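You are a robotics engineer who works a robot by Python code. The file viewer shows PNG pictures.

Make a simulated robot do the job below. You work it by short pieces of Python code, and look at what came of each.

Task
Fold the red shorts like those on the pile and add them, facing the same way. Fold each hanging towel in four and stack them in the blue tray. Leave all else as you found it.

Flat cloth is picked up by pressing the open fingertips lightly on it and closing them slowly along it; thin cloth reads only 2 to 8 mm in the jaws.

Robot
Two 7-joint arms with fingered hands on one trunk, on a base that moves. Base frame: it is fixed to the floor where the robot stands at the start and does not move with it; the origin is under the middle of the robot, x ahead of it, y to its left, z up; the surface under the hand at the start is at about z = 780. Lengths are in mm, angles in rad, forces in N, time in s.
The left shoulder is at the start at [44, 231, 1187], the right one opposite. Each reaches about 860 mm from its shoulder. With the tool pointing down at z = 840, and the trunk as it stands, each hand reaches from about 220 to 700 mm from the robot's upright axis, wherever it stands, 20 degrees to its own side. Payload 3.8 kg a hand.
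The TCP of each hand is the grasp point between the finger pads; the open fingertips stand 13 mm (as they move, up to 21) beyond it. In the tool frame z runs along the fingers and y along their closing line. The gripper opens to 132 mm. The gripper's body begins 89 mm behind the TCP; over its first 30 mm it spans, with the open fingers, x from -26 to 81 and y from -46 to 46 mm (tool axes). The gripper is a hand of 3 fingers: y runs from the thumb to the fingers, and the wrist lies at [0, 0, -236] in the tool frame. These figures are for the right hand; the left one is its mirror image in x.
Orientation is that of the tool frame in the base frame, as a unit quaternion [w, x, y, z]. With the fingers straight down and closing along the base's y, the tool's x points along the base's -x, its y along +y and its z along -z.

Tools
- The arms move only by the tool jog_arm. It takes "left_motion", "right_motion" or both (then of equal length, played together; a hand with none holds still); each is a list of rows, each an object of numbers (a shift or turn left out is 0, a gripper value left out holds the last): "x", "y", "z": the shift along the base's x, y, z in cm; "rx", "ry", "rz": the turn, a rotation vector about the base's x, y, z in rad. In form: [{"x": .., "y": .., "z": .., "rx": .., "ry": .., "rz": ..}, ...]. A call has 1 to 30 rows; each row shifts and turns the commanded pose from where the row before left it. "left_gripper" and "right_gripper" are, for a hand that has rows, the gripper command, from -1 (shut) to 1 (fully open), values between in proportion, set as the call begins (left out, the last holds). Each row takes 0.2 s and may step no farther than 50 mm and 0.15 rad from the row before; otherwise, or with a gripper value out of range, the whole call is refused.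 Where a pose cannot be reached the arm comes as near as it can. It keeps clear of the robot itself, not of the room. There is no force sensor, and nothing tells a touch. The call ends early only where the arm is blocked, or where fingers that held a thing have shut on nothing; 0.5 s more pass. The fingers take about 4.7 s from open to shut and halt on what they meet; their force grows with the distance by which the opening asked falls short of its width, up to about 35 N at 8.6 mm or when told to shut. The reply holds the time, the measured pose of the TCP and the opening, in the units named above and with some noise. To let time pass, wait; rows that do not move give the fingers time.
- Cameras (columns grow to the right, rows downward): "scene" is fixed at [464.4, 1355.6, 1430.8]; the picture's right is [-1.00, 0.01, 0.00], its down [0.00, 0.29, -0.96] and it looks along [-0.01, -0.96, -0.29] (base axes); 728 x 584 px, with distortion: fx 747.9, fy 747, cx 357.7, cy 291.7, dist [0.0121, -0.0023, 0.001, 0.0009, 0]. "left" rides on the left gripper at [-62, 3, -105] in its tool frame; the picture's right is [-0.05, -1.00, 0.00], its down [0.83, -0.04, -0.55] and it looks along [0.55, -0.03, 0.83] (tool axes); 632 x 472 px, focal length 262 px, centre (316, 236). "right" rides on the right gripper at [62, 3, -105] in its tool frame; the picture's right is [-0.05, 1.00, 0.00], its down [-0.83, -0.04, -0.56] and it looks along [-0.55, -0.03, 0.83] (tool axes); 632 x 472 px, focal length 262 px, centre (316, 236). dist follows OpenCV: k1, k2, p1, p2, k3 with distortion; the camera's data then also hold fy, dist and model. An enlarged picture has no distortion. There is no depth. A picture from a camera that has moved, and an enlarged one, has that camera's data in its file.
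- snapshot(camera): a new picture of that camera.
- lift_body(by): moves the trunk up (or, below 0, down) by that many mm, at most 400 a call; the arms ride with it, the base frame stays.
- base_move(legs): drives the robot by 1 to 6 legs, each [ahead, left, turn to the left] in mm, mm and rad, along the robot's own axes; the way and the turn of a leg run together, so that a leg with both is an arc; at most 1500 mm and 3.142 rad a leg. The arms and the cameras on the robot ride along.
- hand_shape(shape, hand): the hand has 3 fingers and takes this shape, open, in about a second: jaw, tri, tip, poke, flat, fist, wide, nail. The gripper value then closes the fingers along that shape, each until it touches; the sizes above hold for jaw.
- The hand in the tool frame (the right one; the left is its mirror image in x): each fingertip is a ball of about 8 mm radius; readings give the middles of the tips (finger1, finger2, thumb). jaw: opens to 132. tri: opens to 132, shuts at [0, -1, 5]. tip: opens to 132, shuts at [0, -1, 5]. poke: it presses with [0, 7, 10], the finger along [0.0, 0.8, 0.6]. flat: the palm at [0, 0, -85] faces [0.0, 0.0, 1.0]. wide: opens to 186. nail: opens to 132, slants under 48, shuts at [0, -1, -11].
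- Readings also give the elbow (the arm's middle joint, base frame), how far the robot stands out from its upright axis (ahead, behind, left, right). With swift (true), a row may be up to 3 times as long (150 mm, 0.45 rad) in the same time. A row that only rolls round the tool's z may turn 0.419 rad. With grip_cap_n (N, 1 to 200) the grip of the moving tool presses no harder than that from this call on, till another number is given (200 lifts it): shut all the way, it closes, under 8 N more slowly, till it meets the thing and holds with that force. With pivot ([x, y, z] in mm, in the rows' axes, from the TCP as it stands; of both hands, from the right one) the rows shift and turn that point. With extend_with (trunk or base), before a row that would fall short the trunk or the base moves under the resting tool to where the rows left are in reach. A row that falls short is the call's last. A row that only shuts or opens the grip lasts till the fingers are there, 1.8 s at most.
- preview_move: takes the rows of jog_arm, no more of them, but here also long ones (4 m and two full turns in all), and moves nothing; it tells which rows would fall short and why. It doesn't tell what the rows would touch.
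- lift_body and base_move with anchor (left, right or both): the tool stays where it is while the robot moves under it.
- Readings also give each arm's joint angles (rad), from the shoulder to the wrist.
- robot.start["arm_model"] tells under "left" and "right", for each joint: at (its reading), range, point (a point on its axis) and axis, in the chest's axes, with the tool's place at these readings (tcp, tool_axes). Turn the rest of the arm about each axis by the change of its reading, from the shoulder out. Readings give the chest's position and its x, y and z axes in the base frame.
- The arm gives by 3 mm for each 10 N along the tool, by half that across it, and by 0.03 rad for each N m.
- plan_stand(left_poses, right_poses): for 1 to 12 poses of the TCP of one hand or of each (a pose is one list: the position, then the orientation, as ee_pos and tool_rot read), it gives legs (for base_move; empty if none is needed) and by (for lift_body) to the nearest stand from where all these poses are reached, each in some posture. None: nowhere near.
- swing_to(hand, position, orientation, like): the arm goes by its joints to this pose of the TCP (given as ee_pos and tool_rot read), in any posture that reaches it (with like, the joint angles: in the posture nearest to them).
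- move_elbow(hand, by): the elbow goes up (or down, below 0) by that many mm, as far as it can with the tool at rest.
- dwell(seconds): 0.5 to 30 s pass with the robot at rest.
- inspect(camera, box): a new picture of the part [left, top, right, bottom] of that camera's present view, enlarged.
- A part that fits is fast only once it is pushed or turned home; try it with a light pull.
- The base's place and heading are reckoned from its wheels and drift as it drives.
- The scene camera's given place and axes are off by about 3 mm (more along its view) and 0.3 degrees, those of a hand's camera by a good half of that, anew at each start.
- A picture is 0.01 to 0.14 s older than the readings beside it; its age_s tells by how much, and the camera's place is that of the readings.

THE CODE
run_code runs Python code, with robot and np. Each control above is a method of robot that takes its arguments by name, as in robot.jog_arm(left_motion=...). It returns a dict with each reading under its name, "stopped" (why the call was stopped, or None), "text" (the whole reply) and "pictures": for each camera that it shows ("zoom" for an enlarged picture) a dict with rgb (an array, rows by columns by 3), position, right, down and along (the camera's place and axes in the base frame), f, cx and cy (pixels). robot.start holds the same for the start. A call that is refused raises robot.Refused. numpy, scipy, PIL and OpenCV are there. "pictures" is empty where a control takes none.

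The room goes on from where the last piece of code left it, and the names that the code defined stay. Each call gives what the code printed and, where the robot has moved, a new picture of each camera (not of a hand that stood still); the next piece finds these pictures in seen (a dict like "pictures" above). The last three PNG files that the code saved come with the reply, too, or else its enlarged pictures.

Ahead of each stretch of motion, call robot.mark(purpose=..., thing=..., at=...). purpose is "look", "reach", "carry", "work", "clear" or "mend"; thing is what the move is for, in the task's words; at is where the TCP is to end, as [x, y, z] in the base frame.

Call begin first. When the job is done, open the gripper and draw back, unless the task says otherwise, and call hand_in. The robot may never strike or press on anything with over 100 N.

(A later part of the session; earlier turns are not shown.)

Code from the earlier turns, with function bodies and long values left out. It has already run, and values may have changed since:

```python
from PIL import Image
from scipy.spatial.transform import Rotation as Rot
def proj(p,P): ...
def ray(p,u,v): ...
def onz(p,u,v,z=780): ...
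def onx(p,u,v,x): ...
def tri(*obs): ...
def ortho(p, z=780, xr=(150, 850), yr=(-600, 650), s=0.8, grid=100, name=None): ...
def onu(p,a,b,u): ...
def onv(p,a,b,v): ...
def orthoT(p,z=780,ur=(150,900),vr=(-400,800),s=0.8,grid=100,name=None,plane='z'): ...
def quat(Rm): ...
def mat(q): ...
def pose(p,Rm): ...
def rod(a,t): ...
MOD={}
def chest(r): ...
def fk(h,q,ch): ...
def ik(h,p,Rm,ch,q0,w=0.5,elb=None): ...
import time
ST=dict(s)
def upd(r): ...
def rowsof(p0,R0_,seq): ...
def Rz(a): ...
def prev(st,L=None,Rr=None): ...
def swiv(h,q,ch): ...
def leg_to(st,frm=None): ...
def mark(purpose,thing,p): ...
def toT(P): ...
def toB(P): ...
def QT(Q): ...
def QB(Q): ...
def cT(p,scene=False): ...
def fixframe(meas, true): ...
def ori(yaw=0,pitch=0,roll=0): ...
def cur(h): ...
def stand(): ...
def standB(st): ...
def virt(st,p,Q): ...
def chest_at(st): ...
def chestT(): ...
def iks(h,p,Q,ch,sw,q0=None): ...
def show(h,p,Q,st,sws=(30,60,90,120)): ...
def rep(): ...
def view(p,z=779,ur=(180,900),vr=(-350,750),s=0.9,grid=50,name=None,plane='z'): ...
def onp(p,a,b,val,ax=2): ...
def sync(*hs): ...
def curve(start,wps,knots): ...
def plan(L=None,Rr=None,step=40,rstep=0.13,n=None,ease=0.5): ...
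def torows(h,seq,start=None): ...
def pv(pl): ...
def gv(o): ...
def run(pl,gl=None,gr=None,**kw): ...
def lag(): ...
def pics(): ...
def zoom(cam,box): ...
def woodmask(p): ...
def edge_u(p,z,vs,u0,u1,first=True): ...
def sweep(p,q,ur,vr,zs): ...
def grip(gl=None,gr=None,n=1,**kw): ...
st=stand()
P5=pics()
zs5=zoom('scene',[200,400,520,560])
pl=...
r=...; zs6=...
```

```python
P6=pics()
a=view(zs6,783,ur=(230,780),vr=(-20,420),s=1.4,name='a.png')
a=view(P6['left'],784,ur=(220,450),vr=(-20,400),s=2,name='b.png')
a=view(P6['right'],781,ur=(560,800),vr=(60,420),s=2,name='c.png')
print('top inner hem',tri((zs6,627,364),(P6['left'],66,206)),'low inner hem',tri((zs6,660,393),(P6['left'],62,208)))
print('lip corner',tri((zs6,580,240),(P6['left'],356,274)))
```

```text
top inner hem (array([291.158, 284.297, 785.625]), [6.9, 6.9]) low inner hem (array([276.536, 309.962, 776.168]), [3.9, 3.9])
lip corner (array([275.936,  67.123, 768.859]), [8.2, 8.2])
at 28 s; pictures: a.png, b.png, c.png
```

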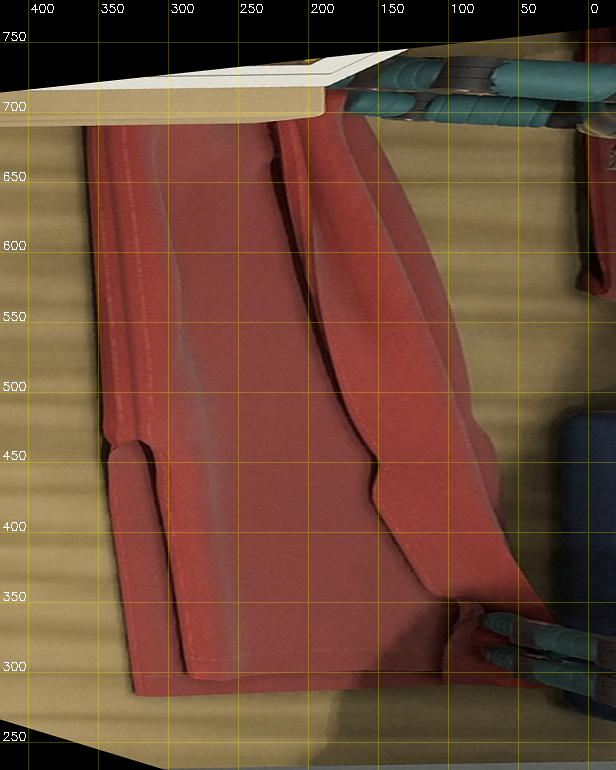

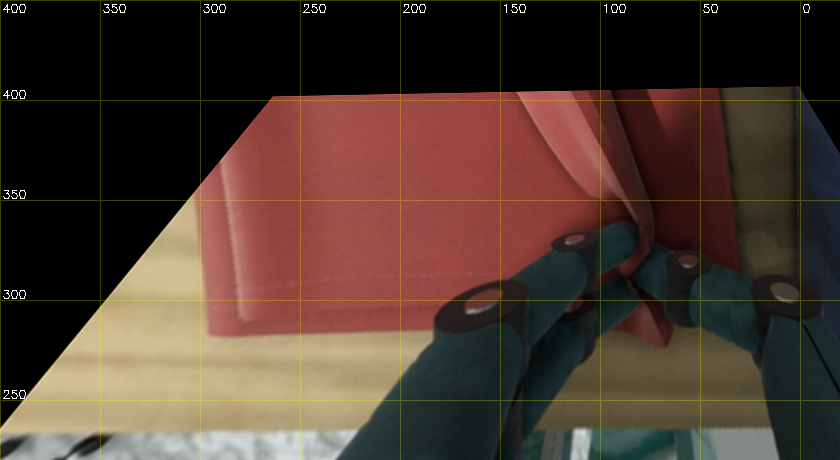

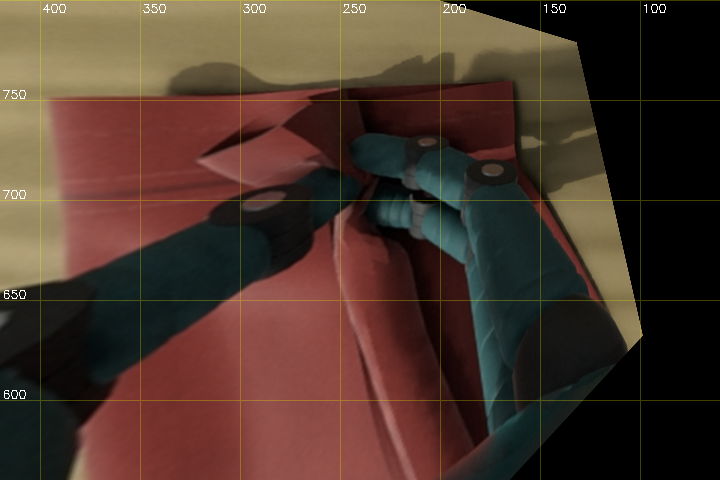

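```python
mark('clear','red shorts',[340,60,860])
pl=plan(L=[([325,84,808],ori(0,0,0)),([327,60,810],ori(0,0,-15)),([330,42,813],ori(0,0,-25)),([335,48,860],ori(0,0,-20))],
   Rr=[([715,214,806],ori(180,15,14)),([715,175,803],ori(180,15,5)),([713,135,805],ori(180,15,0)),([690,125,850],ori(180,22,0))],step=14,rstep=0.11)
print(pv(pl))
if 'every row' in pv(pl):
    r=run(pl,gl=24,gr=36); rep(); lag()
    zs7=zoom('scene',[200,400,520,560])
```

```text
15 rows: every row is in reach
t 31.7 stand [ 59.9 173.3  25.6] stopped None chest z 1158.6
left [334.5  46.4 860.2] z [-0.   -0.34 -0.94] y [-0.    0.94 -0.34] open 24.8 q [ 2.27 -0.   -1.8   1.74 -1.34  0.55  0.06] E [ 316.  366. 1262.] sw 51
right [690.2 123.4 849.6] z [ 0.38 -0.   -0.93] y [-0. -1. -0.] open 36.0 q [ 1.81  1.24 -1.92  1.82 -1.93  0.95  0.03] E [ 512. -114. 1228.] sw 59
left lag [-0.5 -1.6  0.2] rot [-0.001  0.002  0.003] open 24.8 tips [[-11.8, 19.0, 5.9], [11.8, 19.8, 5.0], [0.3, -21.2, 4.0]]
right lag [ 0.2 -1.6 -0.4] rot [ 0.002 -0.003 -0.004] open 36.0 tips [[11.9, 26.5, 4.1], [-12.2, 26.4, 5.5], [-0.2, -26.7, 4.3]]
at 32 s; pictures: scene, right, left, 133_zoom.png
```

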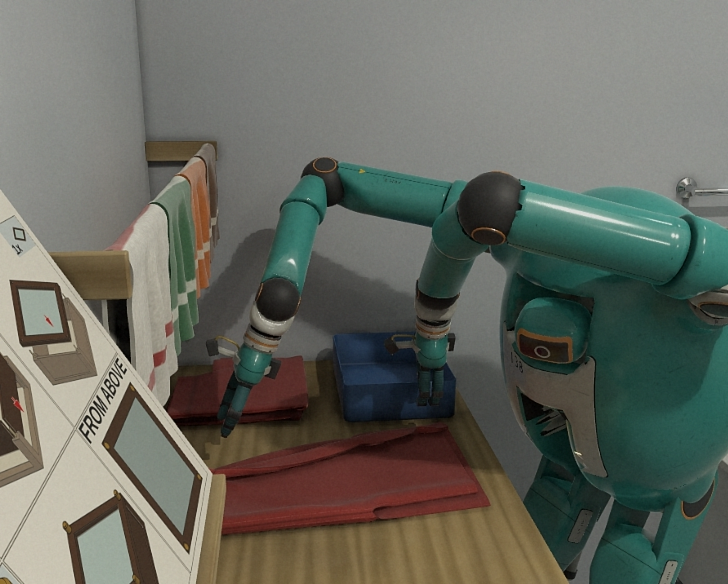

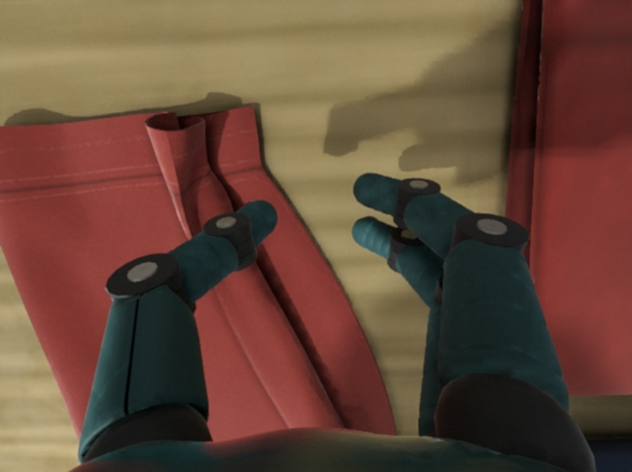

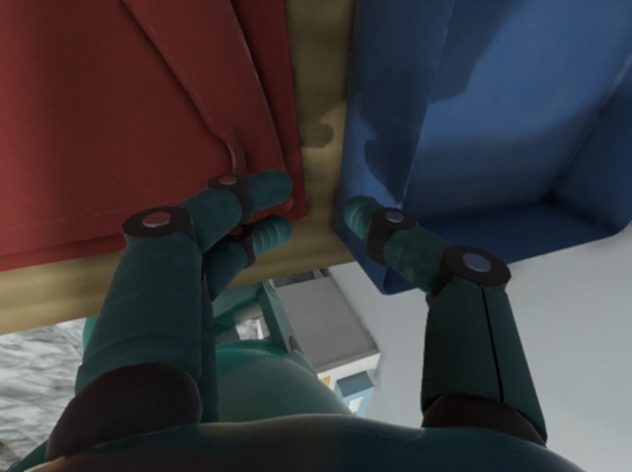

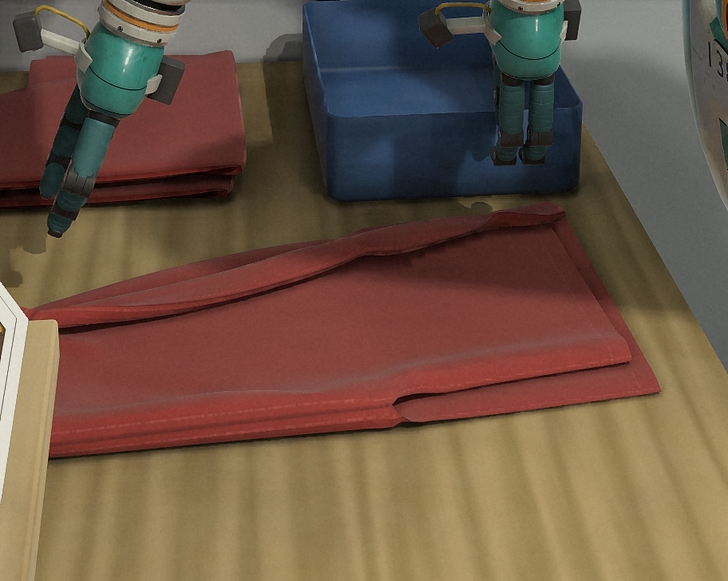

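```python
P7=pics()
a=view(zs7,786,ur=(230,780),vr=(-20,420),s=1.4,name='a.png')
a=view(P7['left'],786,ur=(220,480),vr=(-40,300),s=2.5,name='b.png',grid=20)
a=view(P7['right'],784,ur=(480,800),vr=(20,380),s=2.5,name='c.png',grid=20)
```

```text
at 32 s; pictures: a.png, b.png, c.png
```

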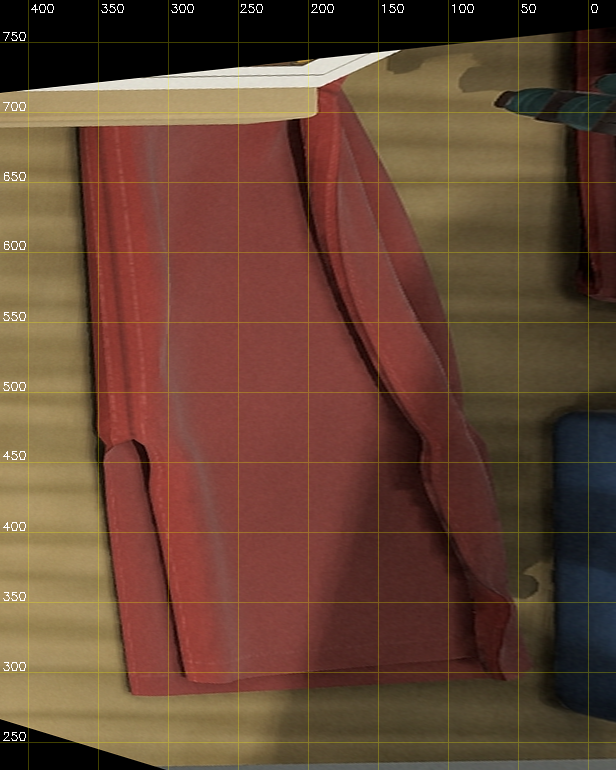

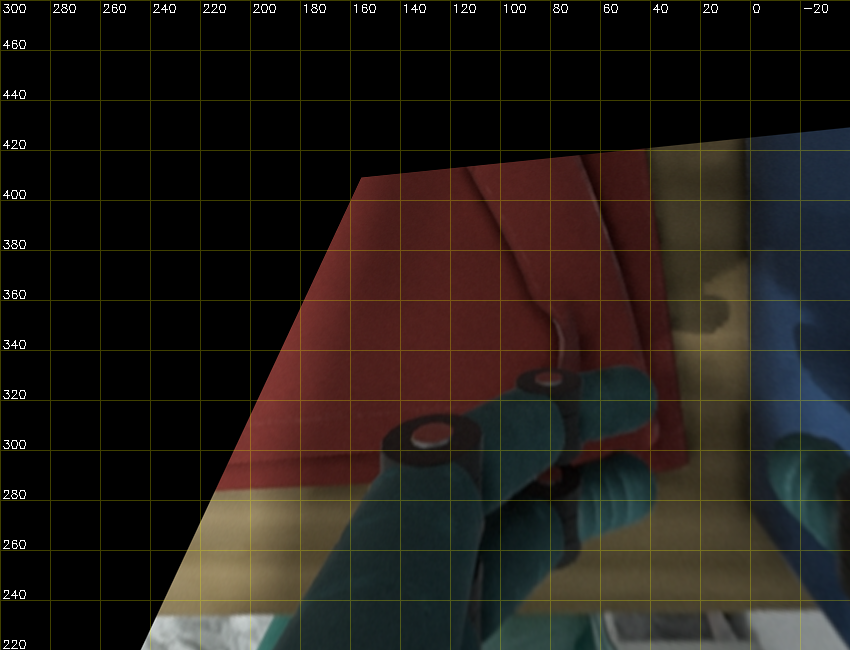

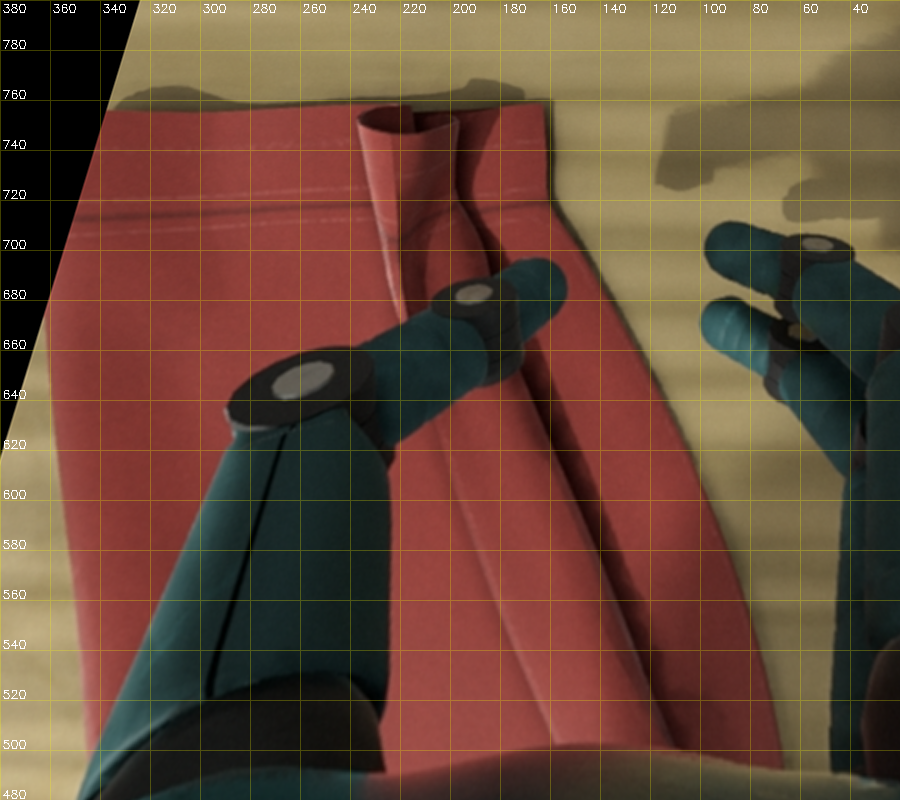

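```python
z1=zoom('right',[110,80,310,230]); z2=zoom('scene',[330,405,460,470]); z3=zoom('scene',[210,430,340,495])
```

```text
at 32 s; pictures: 135_zoom.png, 136_zoom.png, 137_zoom.png
```

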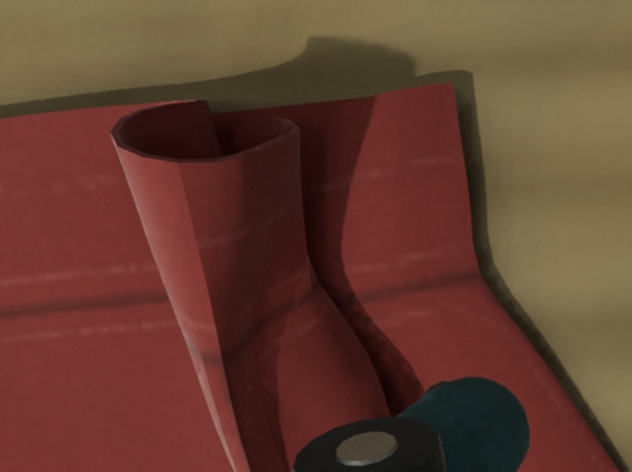

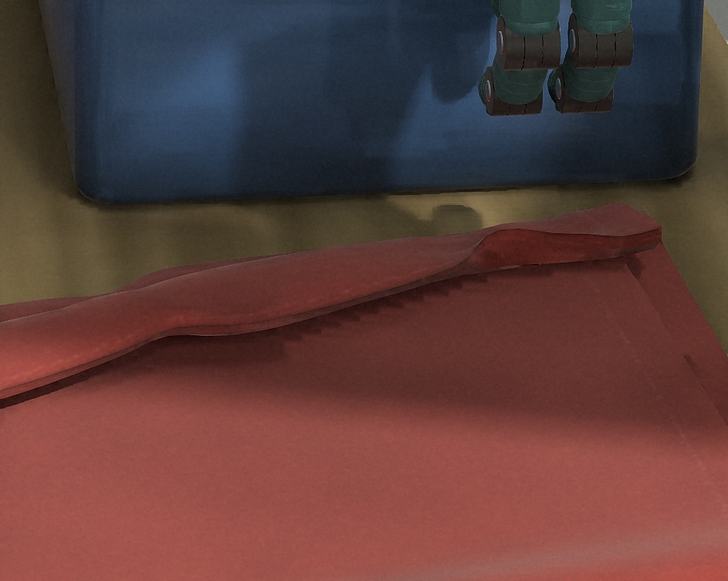

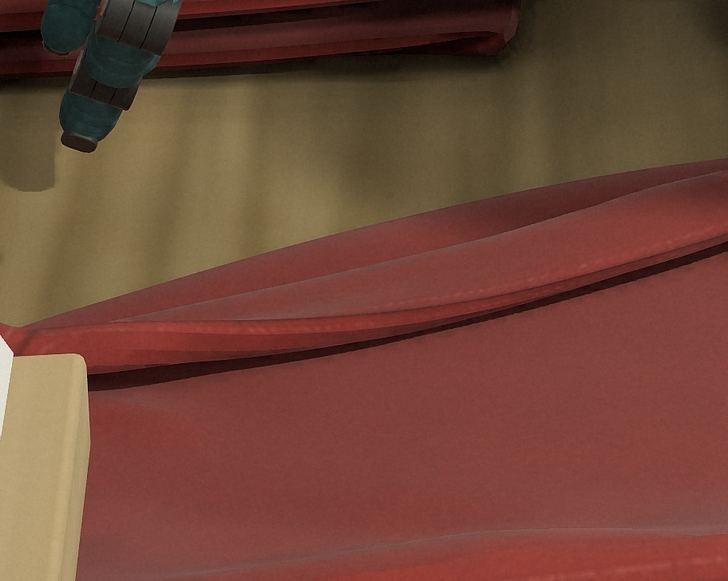

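```python
def oriH(yaw,pitch,head=0,roll=0): return Rz(np.radians(head))@ori(yaw,pitch,roll)
for st in [(80,100,0),(90,170,-10),(100,200,-25),(90,120,-20)]:
    print(st)
    for p,Q in [([560,-250,812],ori(-90,8,-10)),([680,-250,930],oriH(-90,50,-12)),([800,-250,1045],oriH(-90,90,-15)),([600,-250,1130],oriH(-90,60,-10))]:
        show('right',p,Q,st,(60,))
    for p,Q in [([560,-50,812],ori(90,8,-10)),([800,-50,1045],oriH(90,90,-25))]:
        show('left',p,Q,st,(50,))
```

```text
(80, 100, 0)
right 60 err 0.0 [ 1.7   1.32 -1.88  1.85 -1.8   1.03 -2.16] E [ 344. -376. 1210.] W [ 527. -209. 1042.]
right 60 err 0.0 [ 1.84  1.42 -1.95  1.99 -2.61  0.87 -1.36] E [ 320. -388. 1240.] W [ 503. -212. 1082.]
right 60 err 0.0 [ 1.73  1.19 -1.87  1.67 -0.18 -1.14  2.21] E [ 374. -347. 1204.] W [ 572. -189. 1045.]
right 60 err 0.0 [ 0.06  2.19  0.28  2.28  0.9  -0.88  1.6 ] E [ 179. -398. 1336.] W [ 398. -215. 1248.]
left 50 err 0.0 [ 2.03  0.15 -1.97  1.22 -1.26  0.77  1.4 ] E [ 436.  227. 1201.] W [ 527.   -9. 1042.]
left 50 err 0.0 [ 1.98  0.27 -2.    1.15 -0.13 -0.86 -0.76] E [ 448.  268. 1197.] W [ 586.   50. 1045.]
(90, 170, -10)
right 60 err 0.0 [ 1.71  1.19 -1.86  1.65 -1.71  0.99 -2.43] E [ 300. -323. 1201.] W [ 527. -209. 1042.]
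right 60 err 0.0 [ 1.82  1.3  -1.91  1.79 -2.53  0.68 -1.54] E [ 275. -335. 1232.] W [ 503. -212. 1082.]
right 60 err 0.0 [ 1.73  1.05 -1.85  1.47 -0.27 -0.92  2.27] E [ 334. -294. 1193.] W [ 572. -189. 1045.]
right 60 err 0.1 [ 2.79  1.61 -2.57  2.16 -2.36  0.69 -1.65] E [ 145. -344. 1340.] W [ 398. -214. 1248.]
left 50 err 0.0 [ 2.02  0.16 -1.98  1.19 -1.27  0.79  1.55] E [ 466.  238. 1198.] W [ 527.   -9. 1042.]
left 50 err 0.0 [ 1.98  0.32 -2.    1.2  -0.   -0.98 -0.84] E [ 487.  286. 1200.] W [ 586.   50. 1045.]
(100, 200, -25)
right 60 err 0.0 [ 1.77  0.84 -1.85  1.33 -1.57  0.99 -2.68] E [ 271. -270. 1184.] W [ 527. -209. 1042.]
right 60 err 0.0 [ 1.85  0.95 -1.87  1.49 -2.34  0.53 -1.78] E [ 246. -287. 1217.] W [ 503. -212. 1082.]
right 60 err 0.0 [ 1.77  0.68 -1.84  1.11  2.81  0.69 -0.78] E [ 304. -234. 1172.] W [ 572. -189. 1045.]
right 60 err 0.0 [ 2.36  1.33 -2.08  1.93 -2.25  0.56 -1.77] E [ 127. -304. 1335.] W [ 398. -214. 1248.]
left 50 err 0.0 [ 2.    0.42 -2.01  1.43 -1.44  0.77  1.85] E [ 527.  234. 1217.] W [ 527.   -9. 1042.]
left 50 err 0.0 [ 1.97  0.6  -2.04  1.48  0.04 -1.21 -0.85] E [ 551.  289. 1221.] W [ 586.   50. 1045.]
(90, 120, -20)
right 60 err 0.0 [ 1.8   0.85 -1.87  1.51 -1.65  1.02 -2.4 ] E [ 301. -333. 1194.] W [ 527. -209. 1042.]
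right 60 err 0.0 [ 1.88  0.95 -1.88  1.66 -2.46  0.72 -1.53] E [ 279. -349. 1226.] W [ 503. -212. 1082.]
right 60 err 0.0 [ 1.81  0.7  -1.86  1.29 -0.18 -0.91  2.24] E [ 329. -297. 1183.] W [ 572. -189. 1045.]
right 60 err 0.0 [ 2.39  1.31 -2.04  2.1  -2.33  0.79 -1.56] E [ 164. -373. 1343.] W [ 398. -214. 1248.]
left 50 err 0.0 [ 2.01  0.53 -2.04  1.61 -1.54  0.72  1.86] E [ 523.  224. 1229.] W [ 527.   -9. 1042.]
left 50 err 0.0 [ 1.97  0.7  -2.06  1.6  -0.08 -1.17 -0.8 ] E [ 536.  280. 1230.] W [ 586.   50. 1045.]
at 32 s; pictures: none, as the robot has not moved
```

```python
S3=(105,265,-25)
def carry(yaw,v0,v1,hd):
    return [([490,v0,870],ori(yaw)),([490,v0,796],ori(yaw)),([500,v0-20,950],oriH(yaw,20,-3)),([520,v0-90,1080],oriH(yaw,50,hd*0.3)),([600,v1+70,1085],oriH(yaw,75,hd*0.7)),([700,v1+10,1040],oriH(yaw,85,hd)),([800,v1,1025],oriH(yaw,85,hd)),([700,v1,915],oriH(yaw,60,hd*0.8)),([595,v1,815],oriH(yaw,35,hd*0.5))]
for yr,mid in((-90,225),(90,135)):
    print('R',yr,prev(S3,Rr=[([520,100,900],ori(mid))]+carry(yr,105,-245,-18),L=[([470,330,1000],ori(45))]+carry(90,320,-35,-18)))
    print('R',yr,prev(S3,Rr=[([520,100,900],ori(mid))]+carry(yr,105,-245,-18),L=[([470,330,1000],ori(-45))]+carry(-90,320,-35,-18)))
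```

```text
R -90 left hand would fall short: row 4, 5, 6 (row 4: joint 3, 4 at its end (1 is at the shoulder); short by 49.0 mm and 0.122 rad; another posture of the arm reaches the last pose; with extend_with the robot looks for a place from which the rows are in reach) | right hand would fall short: row 7, 8, 9 (row 7: joint 5 at its end (1 is at the shoulder); short by 98.0 mm and 0.157 rad; another posture of the arm reaches the last pose; with extend_with the robot looks for a place from which the rows are in reach)
R -90 left hand would fall short: row 4, 5, 6 (row 4: joint 3, 4 at its end (1 is at the shoulder); short by 54.0 mm and 0.122 rad; another posture of the arm reaches the last pose; with extend_with the robot looks for a place from which the rows are in reach) | right hand would fall short: row 7, 8, 9 (row 7: joint 5 at its end (1 is at the shoulder); short by 98.0 mm and 0.157 rad; another posture of the arm reaches the last pose; with extend_with the robot looks for a place from which the rows are in reach)
R 90 left hand would fall short: row 4, 5, 6 (row 4: joint 3, 4 at its end (1 is at the shoulder); short by 49.0 mm and 0.122 rad; another posture of the arm reaches the last pose; with extend_with the robot looks for a place from which the rows are in reach) | right hand would fall short: row 7, 8, 9 (row 7: joint 5 at its end (1 is at the shoulder); short by 94.0 mm and 0.157 rad; another posture of the arm reaches the last pose; with extend_with the robot looks for a place from which the rows are in reach)
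R 90 left hand would fall short: row 4, 5, 6 (row 4: joint 3, 4 at its end (1 is at the shoulder); short by 54.0 mm and 0.122 rad; another posture of the arm reaches the last pose; with extend_with the robot looks for a place from which the rows are in reach) | right hand would fall short: row 7, 8, 9 (row 7: joint 5 at its end (1 is at the shoulder); short by 94.0 mm and 0.157 rad; another posture of the arm reaches the last pose; with extend_with the robot looks for a place from which the rows are in reach)
at 32 s; pictures: scene
```

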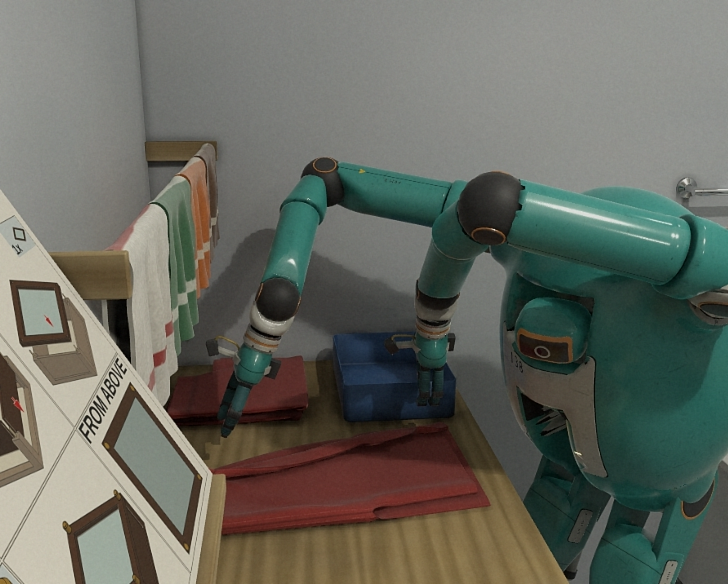

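```python
def fkJ(h,q,ch):
    m=MOD[h]; Rm=np.eye(3); t=np.zeros(3); pts=[];axs=[]
    for i in range(7):
        pts.append(Rm@m['pt'][i]+t); axs.append(Rm@m['ax'][i])
        Ri=rod(m['ax'][i],q[i]-m['at'][i]); t=Rm@(m['pt'][i]-Ri@m['pt'][i])+t; Rm=Rm@Ri
    cp,cR=ch; p=cp+cR@(Rm@m['tcp']+t); pts=cp+np.array(pts)@cR.T; axs=np.array(axs)@cR.T
    J=np.vstack([np.cross(axs,p-pts).T,200*axs.T]); return p,cR@Rm@m['R'],J,pts
def track(h,q,ch,seq,sub=6):
    m=MOD[h]; lo=m['rg'][:,0]+0.02; hi=m['rg'][:,1]-0.02; q=np.array(q,float); out=[]
    p0,Q0,_,_=fkJ(h,q,ch)
    for P,Q in seq:
        P=np.array(P,float); n=max(1,int(max(np.linalg.norm(P-p0)/15,Rot.from_matrix(Q@Q0.T).magnitude()/0.05))); rv=Rot.from_matrix(Q@Q0.T).as_rotvec(); emax=0; vmin=1e9
        for k in range(1,n+1):
            Pk=p0+(P-p0)*k/n; Qk=Rot.from_rotvec(rv*k/n).as_matrix()@Q0
            for it in range(5):
                p,Rm,J,pts=fkJ(h,q,ch); e=np.concatenate([Pk-p,200*Rot.from_matrix(Qk@Rm.T).as_rotvec()])
                if np.linalg.norm(e)<0.1: break
                free=np.ones(7,bool)
                for _ in range(3):
                    Jf=J*free; dq=Jf.T@np.linalg.solve(Jf@Jf.T+25*np.eye(6),e)
                    bad=((q+dq>hi)&(q>hi-1e-3))|((q+dq<lo)&(q<lo+1e-3))
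                    if not (bad&free).any(): break
                    free&=~bad
                q=np.clip(q+dq*min(1,0.2/max(1e-9,abs(dq).max())),lo,hi)
            emax=max(emax,np.linalg.norm(e)); vmin=min(vmin,pts[3][1])
        out.append(dict(q=q.copy(),err=emax,E=pts[3],W=pts[5],sw=swiv(h,q,ch),vmin=vmin)); p0,Q0=P,Q
    return out
def ptrack(h,q,ch,seq):
    o=track(h,q,ch,seq)
    for (P,Q),a in zip(seq,o): print(h[0],np.round(P),'err %.0f'%a['err'],a['q'].round(2),'E',a['E'].round(),'W',a['W'].round(),'sw %.0f'%a['sw'])
    return o
ch=chest_at((62,380.4,25.6))
ptrack('left',[2.712,0.981,-2.007,1.197,-0.742,1.812,-0.941],ch,[([335,640,960],ori(5)),([310,614,840],ori(0)),([301,610,792],ori(0,0,1)),([322,520,925],ori(0,-5,5)),([322,288,808],ori(0,0,15)),([335,248,860],ori(0,0,-20))])
ptrack('right',[2.15,1.04,-1.63,2.16,-1.58,1.42,0.44],ch,[([640,490,900],ori(180,25)),([700,503,835],ori(180,17)),([703,502,790],ori(180,6,-2)),([700,462,848],ori(180,22,10)),([718,422,806],ori(180,15,38)),([690,325,850],ori(180,22,0))]);
```

```text
l [335 640 960] err 0 [ 2.46  0.96 -2.13  2.21 -1.17  0.9  -0.55] E [ 170.  817. 1372.] W [ 335.  640. 1196.] sw 46
l [310 614 840] err 0 [ 2.26  0.71 -2.26  2.25 -1.63  0.65 -0.19] E [ 247.  785. 1314.] W [ 310.  614. 1076.] sw 40
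l [301 610 792] err 0 [ 2.14  0.61 -2.29  2.22 -1.83  0.65 -0.  ] E [ 272.  775. 1273.] W [ 301.  606. 1028.] sw 40
l [322 520 925] err 0 [ 2.41  0.54 -1.95  2.11 -1.13  0.94 -0.29] E [ 262.  713. 1353.] W [ 343.  499. 1159.] sw 44
l [322 288 808] err 0 [ 2.37 -0.38 -1.83  1.35 -1.1   1.1  -0.04] E [ 285.  457. 1224.] W [ 322.  227. 1036.] sw 43
l [335 248 860] err 0 [ 2.28 -0.01 -1.8   1.73 -1.33  0.55  0.06] E [ 316.  567. 1262.] W [ 335.  329. 1082.] sw 51
r [640 490 900] err 0 [ 1.91  0.88 -1.77  1.73 -1.87  1.21  0.24] E [ 528.  216. 1233.] W [ 540.  490. 1114.] sw 65
r [700 503 835] err 0 [ 1.76  0.74 -1.74  1.28 -1.69  1.09 -0.13] E [ 530.  246. 1176.] W [ 631.  503. 1061.] sw 66
r [703 502 790] err 0 [ 1.66  0.6  -1.67  0.91 -1.48  1.17 -0.45] E [ 520.  279. 1131.] W [ 678.  510. 1025.] sw 69
r [700 462 848] err 0 [ 1.75  0.99 -1.76  1.6  -1.9   0.91  0.09] E [ 533.  167. 1195.] W [ 611.  424. 1064.] sw 65
r [718 422 806] err 0 [ 1.41  1.21 -1.61  1.53 -1.4   0.32 -0.54] E [ 511.   72. 1142.] W [657. 281. 986.] sw 66
r [690 325 850] err 0 [ 1.78  1.27 -1.87  1.83 -1.94  0.98  0.  ] E [ 511.   84. 1222.] W [ 601.  325. 1069.] sw 61
at 32 s; pictures: none, as the robot has not moved
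```

```python
def carry(yaw,v0,v1,hd,roll=0):
    return [([490,v0,796],ori(yaw)),([505,v0-5,900],oriH(yaw,15,hd*.1)),([555,v0-40,1010],oriH(yaw,48,hd*0.3)),([620,v0-160,1045],oriH(yaw,72,hd*0.7)),([700,v1+60,1040],oriH(yaw,85,hd)),([795,v1,1030],oriH(yaw,85,hd)),([700,v1,920],oriH(yaw,65,hd*0.8)),([600,v1,818],oriH(yaw,40,hd*0.6))]
def margin(h,q):
    m=MOD[h]; return float(min((q-m['rg'][:,0])[[0,1,2,4,5,6]].min(),(m['rg'][:,1]-q).min()))
t0=time.time()
for st in [(105,265,-25),(90,240,-15),(70,200,-10)]:
    ch=chest_at(st)
    for h,yaw,v0,v1 in(('right',-90,105,-245),('right',90,105,-245),('left',90,320,-35),('left',-90,320,-35)):
        seq=carry(yaw,v0,v1,-18)
        for sw in (60,90,110,130):
            q,e=iks(h,*seq[0],ch,sw)
            o=track(h,q,ch,seq[1:])
            print(st,h,yaw,sw,'e0 %.1f'%e,'err %.0f'%max(a['err'] for a in o),'margin %.2f'%min(margin(h,a['q']) for a in o),'Evmin %.0f'%min(a['vmin'] for a in o),'sw',[int(a['sw']) for a in o],'q6',[round(float(a['q'][5]),1) for a in o])
print(time.time()-t0)
```

```text
(105, 265, -25) right -90 60 e0 0.0 err 72 margin 0.02 Evmin -260 sw [56, 56, 73, 131, 154, 135, 125] q6 [0.9, 1.1, 1.2, 0.9, 0.4, 0.7, 1.1]
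(105, 265, -25) right -90 90 e0 0.0 err 56 margin 0.02 Evmin -258 sw [88, 86, 70, 133, 154, 135, 125] q6 [1.4, 1.4, 1.2, 0.9, 0.4, 0.7, 1.1]
(105, 265, -25) right -90 110 e0 0.0 err 58 margin 0.02 Evmin -256 sw [109, 105, 71, 144, 154, 135, 125] q6 [1.7, 1.6, 1.2, 0.8, 0.4, 0.7, 1.1]
(105, 265, -25) right -90 130 e0 0.0 err 71 margin 0.02 Evmin -259 sw [129, 124, 71, 117, 154, 135, 125] q6 [2.0, 1.8, 1.2, 0.8, 0.4, 0.7, 1.1]
(105, 265, -25) right 90 60 e0 0.0 err 60 margin 0.02 Evmin -260 sw [56, 56, 73, 154, -124, 135, 125] q6 [0.9, 1.1, 1.2, 0.9, 0.5, 0.7, 1.1]
(105, 265, -25) right 90 90 e0 0.0 err 75 margin 0.02 Evmin -260 sw [88, 86, 70, 127, -124, 135, 125] q6 [1.4, 1.4, 1.2, 0.9, 0.5, 0.7, 1.1]
(105, 265, -25) right 90 110 e0 0.0 err 56 margin 0.02 Evmin -258 sw [109, 105, 71, 148, -124, 135, 125] q6 [1.7, 1.6, 1.2, 0.8, 0.5, 0.7, 1.1]
(105, 265, -25) right 90 130 e0 0.0 err 73 margin 0.02 Evmin -260 sw [129, 124, 71, 120, -124, 135, 125] q6 [2.0, 1.8, 1.2, 0.8, 0.5, 0.7, 1.1]
(105, 265, -25) left 90 60 e0 0.0 err 29 margin 0.02 Evmin 208 sw [32, 13, 6, 7, 12, 20, 33] q6 [0.7, 0.9, 1.3, 1.3, 1.0, 1.0, 0.9]
(105, 265, -25) left 90 90 e0 0.0 err 33 margin 0.02 Evmin 256 sw [111, 83, 74, 52, 50, 58, 69] q6 [2.0, 2.0, 2.0, 1.6, 1.2, 1.3, 1.3]
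(105, 265, -25) left 90 110 e0 0.1 err 33 margin 0.02 Evmin 256 sw [111, 83, 74, 52, 50, 58, 69] q6 [2.0, 2.0, 2.0, 1.6, 1.2, 1.3, 1.3]
(105, 265, -25) left 90 130 e0 0.6 err 33 margin 0.02 Evmin 256 sw [111, 83, 74, 52, 50, 58, 69] q6 [2.0, 2.0, 2.0, 1.6, 1.2, 1.3, 1.3]
(105, 265, -25) left -90 60 e0 0.0 err 29 margin 0.02 Evmin 208 sw [32, 13, 4, 7, 12, 20, 33] q6 [0.7, 0.9, 1.2, 1.3, 1.0, 1.0, 0.9]
(105, 265, -25) left -90 90 e0 0.0 err 33 margin 0.02 Evmin 256 sw [111, 83, 74, 52, 50, 58, 69] q6 [2.0, 2.0, 2.0, 1.6, 1.2, 1.3, 1.3]
(105, 265, -25) left -90 110 e0 0.3 err 33 margin 0.02 Evmin 256 sw [111, 83, 74, 52, 50, 58, 69] q6 [2.0, 2.0, 2.0, 1.6, 1.2, 1.3, 1.3]
(105, 265, -25) left -90 130 e0 0.8 err 33 margin 0.02 Evmin 256 sw [111, 83, 74, 52, 50, 58, 69] q6 [2.0, 2.0, 2.0, 1.6, 1.2, 1.3, 1.3]
(90, 240, -15) right -90 60 e0 0.0 err 42 margin 0.02 Evmin -265 sw [57, 56, 40, 26, 22, 128, 116] q6 [1.0, 1.2, 1.2, 1.1, 0.7, 0.8, 1.0]
(90, 240, -15) right -90 90 e0 0.0 err 42 margin 0.02 Evmin -265 sw [88, 85, 33, 26, 22, 128, 116] q6 [1.5, 1.5, 1.2, 1.1, 0.7, 0.8, 1.0]
(90, 240, -15) right -90 110 e0 0.0 err 42 margin 0.02 Evmin -265 sw [108, 103, 33, 26, 22, 128, 116] q6 [1.7, 1.7, 1.2, 1.1, 0.7, 0.8, 1.0]
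(90, 240, -15) right -90 130 e0 0.0 err 42 margin 0.02 Evmin -265 sw [128, 121, 33, 26, 22, 128, 116] q6 [2.0, 1.9, 1.2, 1.1, 0.7, 0.8, 1.0]
(90, 240, -15) right 90 60 e0 0.0 err 54 margin 0.02 Evmin -268 sw [57, 56, 40, 26, 22, 125, 113] q6 [1.0, 1.2, 1.2, 1.1, 0.7, 0.8, 1.0]
(90, 240, -15) right 90 90 e0 0.0 err 54 margin 0.02 Evmin -268 sw [88, 85, 33, 26, 22, 125, 113] q6 [1.5, 1.5, 1.2, 1.1, 0.7, 0.8, 1.0]
(90, 240, -15) right 90 110 e0 0.0 err 54 margin 0.02 Evmin -268 sw [108, 103, 33, 26, 22, 125, 113] q6 [1.7, 1.7, 1.2, 1.1, 0.7, 0.8, 1.0]
(90, 240, -15) right 90 130 e0 0.0 err 54 margin 0.02 Evmin -268 sw [128, 121, 33, 26, 22, 125, 113] q6 [2.0, 1.9, 1.2, 1.1, 0.7, 0.8, 1.0]
(90, 240, -15) left 90 60 e0 0.0 err 6 margin 0.02 Evmin 214 sw [61, 15, 9, 7, 11, 18, 31] q6 [1.1, 0.9, 1.2, 1.2, 0.9, 0.9, 0.9]
(90, 240, -15) left 90 90 e0 0.0 err 10 margin 0.02 Evmin 258 sw [90, 97, 79, 47, 47, 54, 65] q6 [1.6, 2.0, 1.8, 1.4, 1.0, 1.1, 1.2]
(90, 240, -15) left 90 110 e0 0.0 err 10 margin 0.02 Evmin 258 sw [109, 97, 79, 47, 47, 54, 65] q6 [1.9, 2.0, 1.8, 1.4, 1.0, 1.1, 1.2]
(90, 240, -15) left 90 130 e0 0.5 err 10 margin 0.02 Evmin 258 sw [116, 97, 79, 47, 47, 54, 65] q6 [2.0, 2.0, 1.8, 1.4, 1.0, 1.1, 1.2]
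(90, 240, -15) left -90 60 e0 0.0 err 6 margin 0.02 Evmin 214 sw [61, 15, 9, 7, 11, 18, 31] q6 [1.1, 0.9, 1.2, 1.2, 0.9, 0.9, 0.9]
(90, 240, -15) left -90 90 e0 0.0 err 10 margin 0.02 Evmin 258 sw [90, 97, 79, 47, 47, 54, 65] q6 [1.6, 2.0, 1.8, 1.4, 1.0, 1.1, 1.2]
(90, 240, -15) left -90 110 e0 0.0 err 10 margin 0.02 Evmin 258 sw [109, 97, 79, 47, 47, 54, 65] q6 [1.9, 2.0, 1.8, 1.4, 1.0, 1.1, 1.2]
(90, 240, -15) left -90 130 e0 0.5 err 10 margin 0.02 Evmin 258 sw [116, 97, 79, 47, 47, 54, 65] q6 [2.0, 2.0, 1.8, 1.4, 1.0, 1.1, 1.2]
(70, 200, -10) right -90 60 e0 0.0 err 49 margin 0.02 Evmin -326 sw [56, 53, 52, 26, 23, 103, 99] q6 [1.0, 1.2, 1.4, 1.2, 0.8, 0.8, 1.0]
(70, 200, -10) right -90 90 e0 0.0 err 48 margin 0.02 Evmin -326 sw [88, 83, 53, 26, 23, 114, 99] q6 [1.5, 1.6, 1.4, 1.2, 0.8, 0.9, 1.0]
(70, 200, -10) right -90 110 e0 0.0 err 48 margin 0.02 Evmin -326 sw [108, 101, 53, 26, 23, 114, 99] q6 [1.7, 1.8, 1.4, 1.2, 0.8, 0.9, 1.0]
(70, 200, -10) right -90 130 e0 0.1 err 48 margin 0.02 Evmin -326 sw [125, 117, 53, 26, 23, 114, 99] q6 [2.0, 1.9, 1.4, 1.2, 0.8, 0.9, 1.0]
(70, 200, -10) right 90 60 e0 0.0 err 50 margin 0.02 Evmin -326 sw [56, 53, 52, 26, 23, 105, 99] q6 [1.0, 1.2, 1.4, 1.2, 0.8, 0.8, 1.0]
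(70, 200, -10) right 90 90 e0 0.0 err 49 margin 0.02 Evmin -326 sw [88, 83, 53, 26, 23, 115, 99] q6 [1.5, 1.6, 1.4, 1.2, 0.8, 0.9, 1.0]
(70, 200, -10) right 90 110 e0 0.0 err 49 margin 0.02 Evmin -326 sw [108, 101, 53, 26, 23, 115, 99] q6 [1.7, 1.8, 1.4, 1.2, 0.8, 0.9, 1.0]
(70, 200, -10) right 90 130 e0 0.0 err 49 margin 0.02 Evmin -326 sw [127, 119, 53, 26, 23, 115, 99] q6 [2.0, 1.9, 1.4, 1.2, 0.8, 0.9, 1.0]
(70, 200, -10) left 90 60 e0 0.0 err 1 margin 0.02 Evmin 241 sw [62, 53, 49, 38, 38, 43, 53] q6 [1.1, 1.3, 1.5, 1.3, 0.9, 1.0, 1.0]
(70, 200, -10) left 90 90 e0 0.0 err 0 margin 0.02 Evmin 241 sw [90, 94, 73, 38, 38, 43, 53] q6 [1.5, 1.8, 1.6, 1.3, 0.9, 1.0, 1.0]
(70, 200, -10) left 90 110 e0 0.0 err 0 margin 0.02 Evmin 241 sw [109, 105, 73, 38, 38, 43, 53] q6 [1.8, 1.9, 1.6, 1.3, 0.9, 1.0, 1.0]
(70, 200, -10) left 90 130 e0 0.5 err 0 margin 0.02 Evmin 241 sw [120, 112, 73, 38, 38, 43, 53] q6 [2.0, 2.0, 1.6, 1.3, 0.9, 1.0, 1.0]
(70, 200, -10) left -90 60 e0 0.0 err 1 margin 0.02 Evmin 241 sw [62, 52, 48, 37, 38, 43, 53] q6 [1.1, 1.3, 1.5, 1.3, 0.9, 1.0, 1.0]
(70, 200, -10) left -90 90 e0 0.0 err 0 margin 0.02 Evmin 241 sw [90, 94, 73, 37, 38, 43, 53] q6 [1.5, 1.8, 1.6, 1.3, 0.9, 1.0, 1.0]
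(70, 200, -10) left -90 110 e0 0.0 err 0 margin 0.02 Evmin 241 sw [109, 105, 73, 37, 38, 43, 53] q6 [1.8, 1.9, 1.6, 1.3, 0.9, 1.0, 1.0]
(70, 200, -10) left -90 130 e0 0.5 err 0 margin 0.02 Evmin 241 sw [120, 112, 73, 37, 38, 43, 53] q6 [2.0, 2.0, 1.6, 1.3, 0.9, 1.0, 1.0]
35.70110821723938
at 32 s; pictures: none, as the robot has not moved
```

```python
def carry(yaw,v0,v1,hd,pm=60):
    return [([490,v0,796],ori(yaw)),([515,v0-8,900],oriH(yaw,8,hd*.1)),([570,v0-50,1010],oriH(yaw,25,hd*0.3)),([630,v0-180,1050],oriH(yaw,45,hd*0.7)),([710,v1+50,1045],oriH(yaw,pm-2,hd)),([810,v1,1032],oriH(yaw,pm,hd)),([700,v1,920],oriH(yaw,52,hd*0.9)),([592,v1,818],oriH(yaw,38,hd*0.7))]
for st in [(100,250,-22),(90,240,-15),(80,220,-15),(80,230,-20)]:
    ch=chest_at(st)
    for h,yaw,v0,v1,sws,hd in(('right',-90,105,-245,(65,95),-30),('right',90,105,-245,(65,95),-30),('left',90,320,-35,(55,85),-20)):
        seq=carry(yaw,v0,v1,hd)
        for sw in sws:
            q,e=iks(h,*seq[0],ch,sw)
            o=track(h,q,ch,seq[1:])
            print(st,h,yaw,sw,'err %.0f'%max(a['err'] for a in o),'margin %.2f'%min(margin(h,a['q']) for a in o),'Evmin %.0f'%min(a['vmin'] for a in o),'sw',[int(a['sw']) for a in o],'q5',[round(float(a['q'][4]),1) for a in o],'q7',[round(float(a['q'][6]),1) for a in o],'q4min %.2f'%min(a['q'][3] for a in o))
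```

```text
(100, 250, -22) right -90 65 err 0 margin 0.45 Evmin -260 sw [63, 62, 61, 60, 59, 58, 54] q5 [-1.5, -1.6, -2.1, -2.3, -2.1, -2.4, -2.4] q7 [-1.9, -1.8, -1.6, -1.5, -1.9, -1.5, -1.6] q4min 0.82
(100, 250, -22) right -90 95 err 0 margin 0.34 Evmin -279 sw [94, 92, 90, 89, 91, 87, 80] q5 [-1.8, -1.9, -2.2, -2.5, -2.5, -2.5, -2.4] q7 [-1.9, -1.9, -1.8, -1.8, -2.1, -1.9, -2.0] q4min 0.82
(100, 250, -22) right 90 65 err 0 margin 0.45 Evmin -260 sw [63, 62, 61, 60, 59, 58, 54] q5 [-1.5, -1.6, -2.1, -2.3, -2.1, -2.4, -2.4] q7 [1.2, 1.4, 1.6, 1.6, 1.3, 1.6, 1.5] q4min 0.82
(100, 250, -22) right 90 95 err 0 margin 0.34 Evmin -279 sw [94, 92, 90, 89, 91, 87, 80] q5 [-1.8, -1.9, -2.2, -2.5, -2.5, -2.5, -2.4] q7 [1.2, 1.3, 1.3, 1.3, 1.0, 1.2, 1.1] q4min 0.82
(100, 250, -22) left 90 55 err 0 margin 0.13 Evmin 248 sw [58, 59, 52, 50, 50, 51, 58] q5 [-1.7, -1.7, -2.0, -2.3, -2.2, -2.2, -2.1] q7 [1.9, 1.8, 2.0, 1.9, 1.6, 1.9, 2.0] q4min 1.07
(100, 250, -22) left 90 85 err 0 margin 0.12 Evmin 288 sw [85, 87, 86, 84, 85, 87, 93] q5 [-1.8, -1.8, -2.2, -2.5, -2.5, -2.6, -2.5] q7 [1.8, 1.8, 1.7, 1.6, 1.4, 1.6, 1.7] q4min 1.07
(90, 240, -15) right -90 65 err 0 margin 0.39 Evmin -277 sw [64, 63, 63, 61, 58, 58, 53] q5 [-1.5, -1.7, -2.1, -2.4, -2.2, -2.5, -2.4] q7 [-1.8, -1.7, -1.5, -1.5, -1.7, -1.5, -1.5] q4min 1.02
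(90, 240, -15) right -90 95 err 0 margin 0.31 Evmin -298 sw [94, 92, 89, 88, 90, 85, 77] q5 [-1.8, -1.9, -2.2, -2.5, -2.5, -2.5, -2.4] q7 [-1.9, -1.8, -1.8, -1.8, -2.0, -1.8, -1.9] q4min 1.01
(90, 240, -15) right 90 65 err 0 margin 0.39 Evmin -277 sw [64, 63, 63, 61, 58, 58, 53] q5 [-1.5, -1.7, -2.1, -2.4, -2.2, -2.5, -2.4] q7 [1.3, 1.4, 1.6, 1.7, 1.4, 1.7, 1.6] q4min 1.02
(90, 240, -15) right 90 95 err 0 margin 0.31 Evmin -298 sw [94, 92, 89, 88, 90, 85, 77] q5 [-1.8, -1.9, -2.2, -2.5, -2.5, -2.5, -2.4] q7 [1.3, 1.3, 1.4, 1.4, 1.1, 1.3, 1.2] q4min 1.01
(90, 240, -15) left 90 55 err 0 margin 0.25 Evmin 255 sw [57, 57, 51, 50, 52, 51, 57] q5 [-1.7, -1.7, -2.0, -2.2, -2.1, -2.2, -2.1] q7 [1.7, 1.7, 1.9, 1.8, 1.5, 1.8, 1.9] q4min 0.82
(90, 240, -15) left 90 85 err 0 margin 0.25 Evmin 290 sw [85, 86, 84, 82, 83, 85, 91] q5 [-1.8, -1.8, -2.2, -2.5, -2.5, -2.5, -2.5] q7 [1.7, 1.6, 1.6, 1.5, 1.3, 1.5, 1.6] q4min 0.83
(80, 220, -15) right -90 65 err 0 margin 0.40 Evmin -287 sw [63, 61, 61, 59, 57, 57, 53] q5 [-1.5, -1.7, -2.1, -2.4, -2.2, -2.5, -2.4] q7 [-1.8, -1.7, -1.5, -1.4, -1.7, -1.4, -1.5] q4min 0.97
(80, 220, -15) right -90 95 err 0 margin 0.31 Evmin -311 sw [94, 91, 89, 87, 89, 84, 77] q5 [-1.8, -1.9, -2.2, -2.5, -2.5, -2.6, -2.4] q7 [-1.9, -1.8, -1.7, -1.7, -2.0, -1.8, -1.9] q4min 0.97
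(80, 220, -15) right 90 65 err 0 margin 0.40 Evmin -287 sw [63, 61, 61, 59, 57, 57, 53] q5 [-1.5, -1.7, -2.1, -2.4, -2.2, -2.5, -2.4] q7 [1.3, 1.4, 1.6, 1.7, 1.4, 1.7, 1.7] q4min 0.97
(80, 220, -15) right 90 95 err 0 margin 0.31 Evmin -311 sw [94, 91, 89, 87, 89, 84, 77] q5 [-1.8, -1.9, -2.2, -2.5, -2.5, -2.6, -2.4] q7 [1.3, 1.3, 1.4, 1.4, 1.2, 1.4, 1.3] q4min 0.97
(80, 220, -15) left 90 55 err 0 margin 0.25 Evmin 254 sw [58, 59, 53, 52, 53, 53, 59] q5 [-1.7, -1.7, -2.0, -2.3, -2.1, -2.3, -2.1] q7 [1.7, 1.7, 1.8, 1.8, 1.5, 1.8, 1.9] q4min 0.89
(80, 220, -15) left 90 85 err 0 margin 0.25 Evmin 291 sw [86, 87, 86, 85, 86, 87, 94] q5 [-1.8, -1.8, -2.2, -2.5, -2.5, -2.6, -2.5] q7 [1.6, 1.6, 1.6, 1.5, 1.2, 1.5, 1.6] q4min 0.89
(80, 230, -20) right -90 65 err 0 margin 0.47 Evmin -270 sw [63, 61, 60, 58, 58, 57, 53] q5 [-1.5, -1.6, -2.0, -2.3, -2.1, -2.4, -2.4] q7 [-1.9, -1.8, -1.6, -1.5, -1.9, -1.5, -1.6] q4min 0.75
(80, 230, -20) right -90 95 err 0 margin 0.34 Evmin -292 sw [94, 91, 89, 88, 90, 86, 80] q5 [-1.8, -1.9, -2.2, -2.5, -2.4, -2.5, -2.4] q7 [-1.9, -1.9, -1.8, -1.8, -2.1, -1.9, -2.0] q4min 0.75
(80, 230, -20) right 90 65 err 0 margin 0.47 Evmin -270 sw [63, 61, 60, 58, 58, 57, 53] q5 [-1.5, -1.6, -2.0, -2.3, -2.1, -2.4, -2.4] q7 [1.2, 1.4, 1.6, 1.7, 1.3, 1.6, 1.6] q4min 0.75
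(80, 230, -20) right 90 95 err 0 margin 0.34 Evmin -292 sw [94, 91, 89, 88, 90, 86, 80] q5 [-1.8, -1.9, -2.2, -2.5, -2.4, -2.5, -2.4] q7 [1.2, 1.3, 1.3, 1.3, 1.1, 1.3, 1.2] q4min 0.75
(80, 230, -20) left 90 55 err 0 margin 0.19 Evmin 251 sw [59, 61, 55, 52, 53, 53, 59] q5 [-1.7, -1.7, -2.0, -2.3, -2.2, -2.3, -2.1] q7 [1.7, 1.7, 1.9, 1.9, 1.6, 1.9, 1.9] q4min 1.01
(80, 230, -20) left 90 85 err 0 margin 0.19 Evmin 292 sw [86, 88, 88, 87, 88, 89, 96] q5 [-1.8, -1.8, -2.2, -2.5, -2.5, -2.6, -2.5] q7 [1.7, 1.6, 1.6, 1.5, 1.3, 1.5, 1.6] q4min 1.01
at 32 s; pictures: none, as the robot has not moved
```

```python
mark('mend','red shorts',[545,67,798])
pl=plan(L=[([370,170,920],ori(30,0,-8)),([430,290,915],ori(70)),([455,325,900],ori(90))],
        Rr=[([600,170,875],ori(230,12)),([505,188,835],ori(285,0,0)),([490,186,799],ori(295,0,0))],step=35,rstep=0.14)
print(pv(pl))
o=ptrack('right',ST['right_joint angles'],chestT(),pl['right'][3::4]); o=ptrack('left',ST['left_joint angles'],chestT(),pl['left'][3::4])
if 'every row' in pv(pl):
    r=run(pl,gl=90,gr=96); rep(); lag()
```

```text
17 rows: every row is in reach
r [642. 153. 870.] err 0 [ 1.9   1.23 -1.93  1.91 -1.8   1.   -0.41] E [ 511. -102. 1247.] W [ 574.  148. 1096.] sw 60
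r [585. 174. 874.] err 0 [ 1.95  1.18 -1.94  2.   -1.68  1.03 -0.91] E [ 513.  -86. 1256.] W [ 542.  171. 1106.] sw 60
r [524. 186. 851.] err 0 [ 1.92  1.13 -1.94  2.07 -1.62  0.99 -1.4 ] E [ 519.  -71. 1247.] W [ 512.  182. 1087.] sw 60
r [492. 187. 808.] err 0 [ 1.85  1.05 -1.98  2.07 -1.68  0.94 -1.7 ] E [ 527.  -51. 1223.] W [ 492.  187. 1044.] sw 59
l [351. 114. 903.] err 0 [ 2.35  0.17 -1.79  1.85 -1.2   0.66  0.2 ] E [ 303.  407. 1308.] W [ 348.  169. 1132.] sw 48
l [378. 189. 920.] err 0 [ 2.39  0.3  -1.87  1.86 -1.07  0.77  0.35] E [ 290.  442. 1332.] W [ 376.  217. 1155.] sw 44
l [413. 261. 917.] err 0 [ 2.4   0.38 -2.    1.81 -1.    0.81  0.56] E [ 282.  464. 1340.] W [ 410.  269. 1153.] sw 39
l [450. 318. 904.] err 0 [ 2.37  0.4  -2.12  1.69 -0.92  0.81  0.8 ] E [ 284.  477. 1332.] W [ 450.  318. 1140.] sw 35
t 35.6 stand [ 60.  173.3  25.6] stopped None chest z 1158.3
left [455.5 323.1 899.8] z [-0.  0. -1.] y [-1. -0.  0.] open 89.4 q [ 2.37  0.39 -2.13  1.66 -0.91  0.81  0.84] E [ 286.  478. 1328.] sw 35
right [489.9 184.6 799.1] z [-0. -0. -1.] y [ 0.91  0.42 -0.  ] open 95.7 q [ 1.83  1.04 -1.98  2.07 -1.7   0.93 -1.72] E [ 529.  -50. 1217.] sw 59
left lag [ 0.5 -1.9 -0.2] rot [0.    0.003 0.005] open 89.4 tips [[-12.2, 52.5, 5.6], [12.3, 52.8, 4.9], [0.0, -53.4, 4.0]]
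right lag [-0.1 -1.4  0.1] rot [-0.002  0.001 -0.003] open 95.7 tips [[11.5, 56.3, 4.4], [-11.4, 56.2, 5.4], [-0.2, -57.6, 3.5]]
at 36 s; pictures: scene, right, left
```

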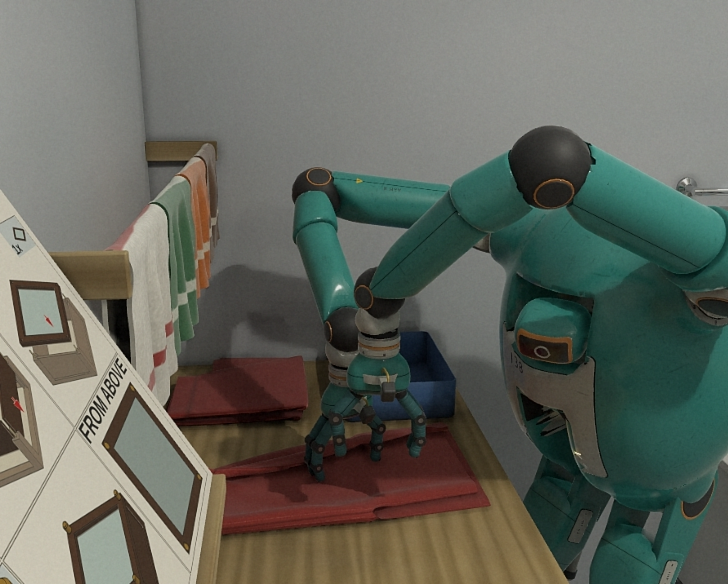

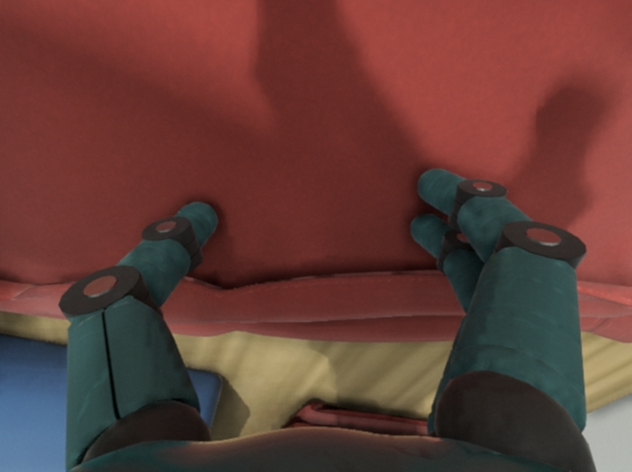

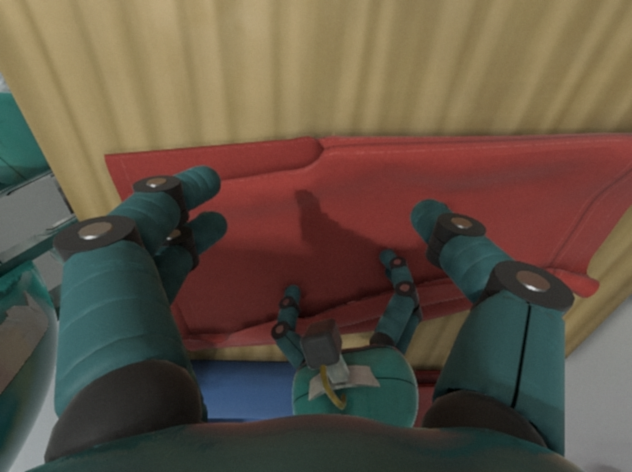

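```python
z1=zoom('right',[140,170,300,290]); z2=zoom('right',[380,150,540,270]); z3=zoom('scene',[295,425,405,490])
```

```text
at 36 s; pictures: 147_zoom.png, 148_zoom.png, 149_zoom.png
```

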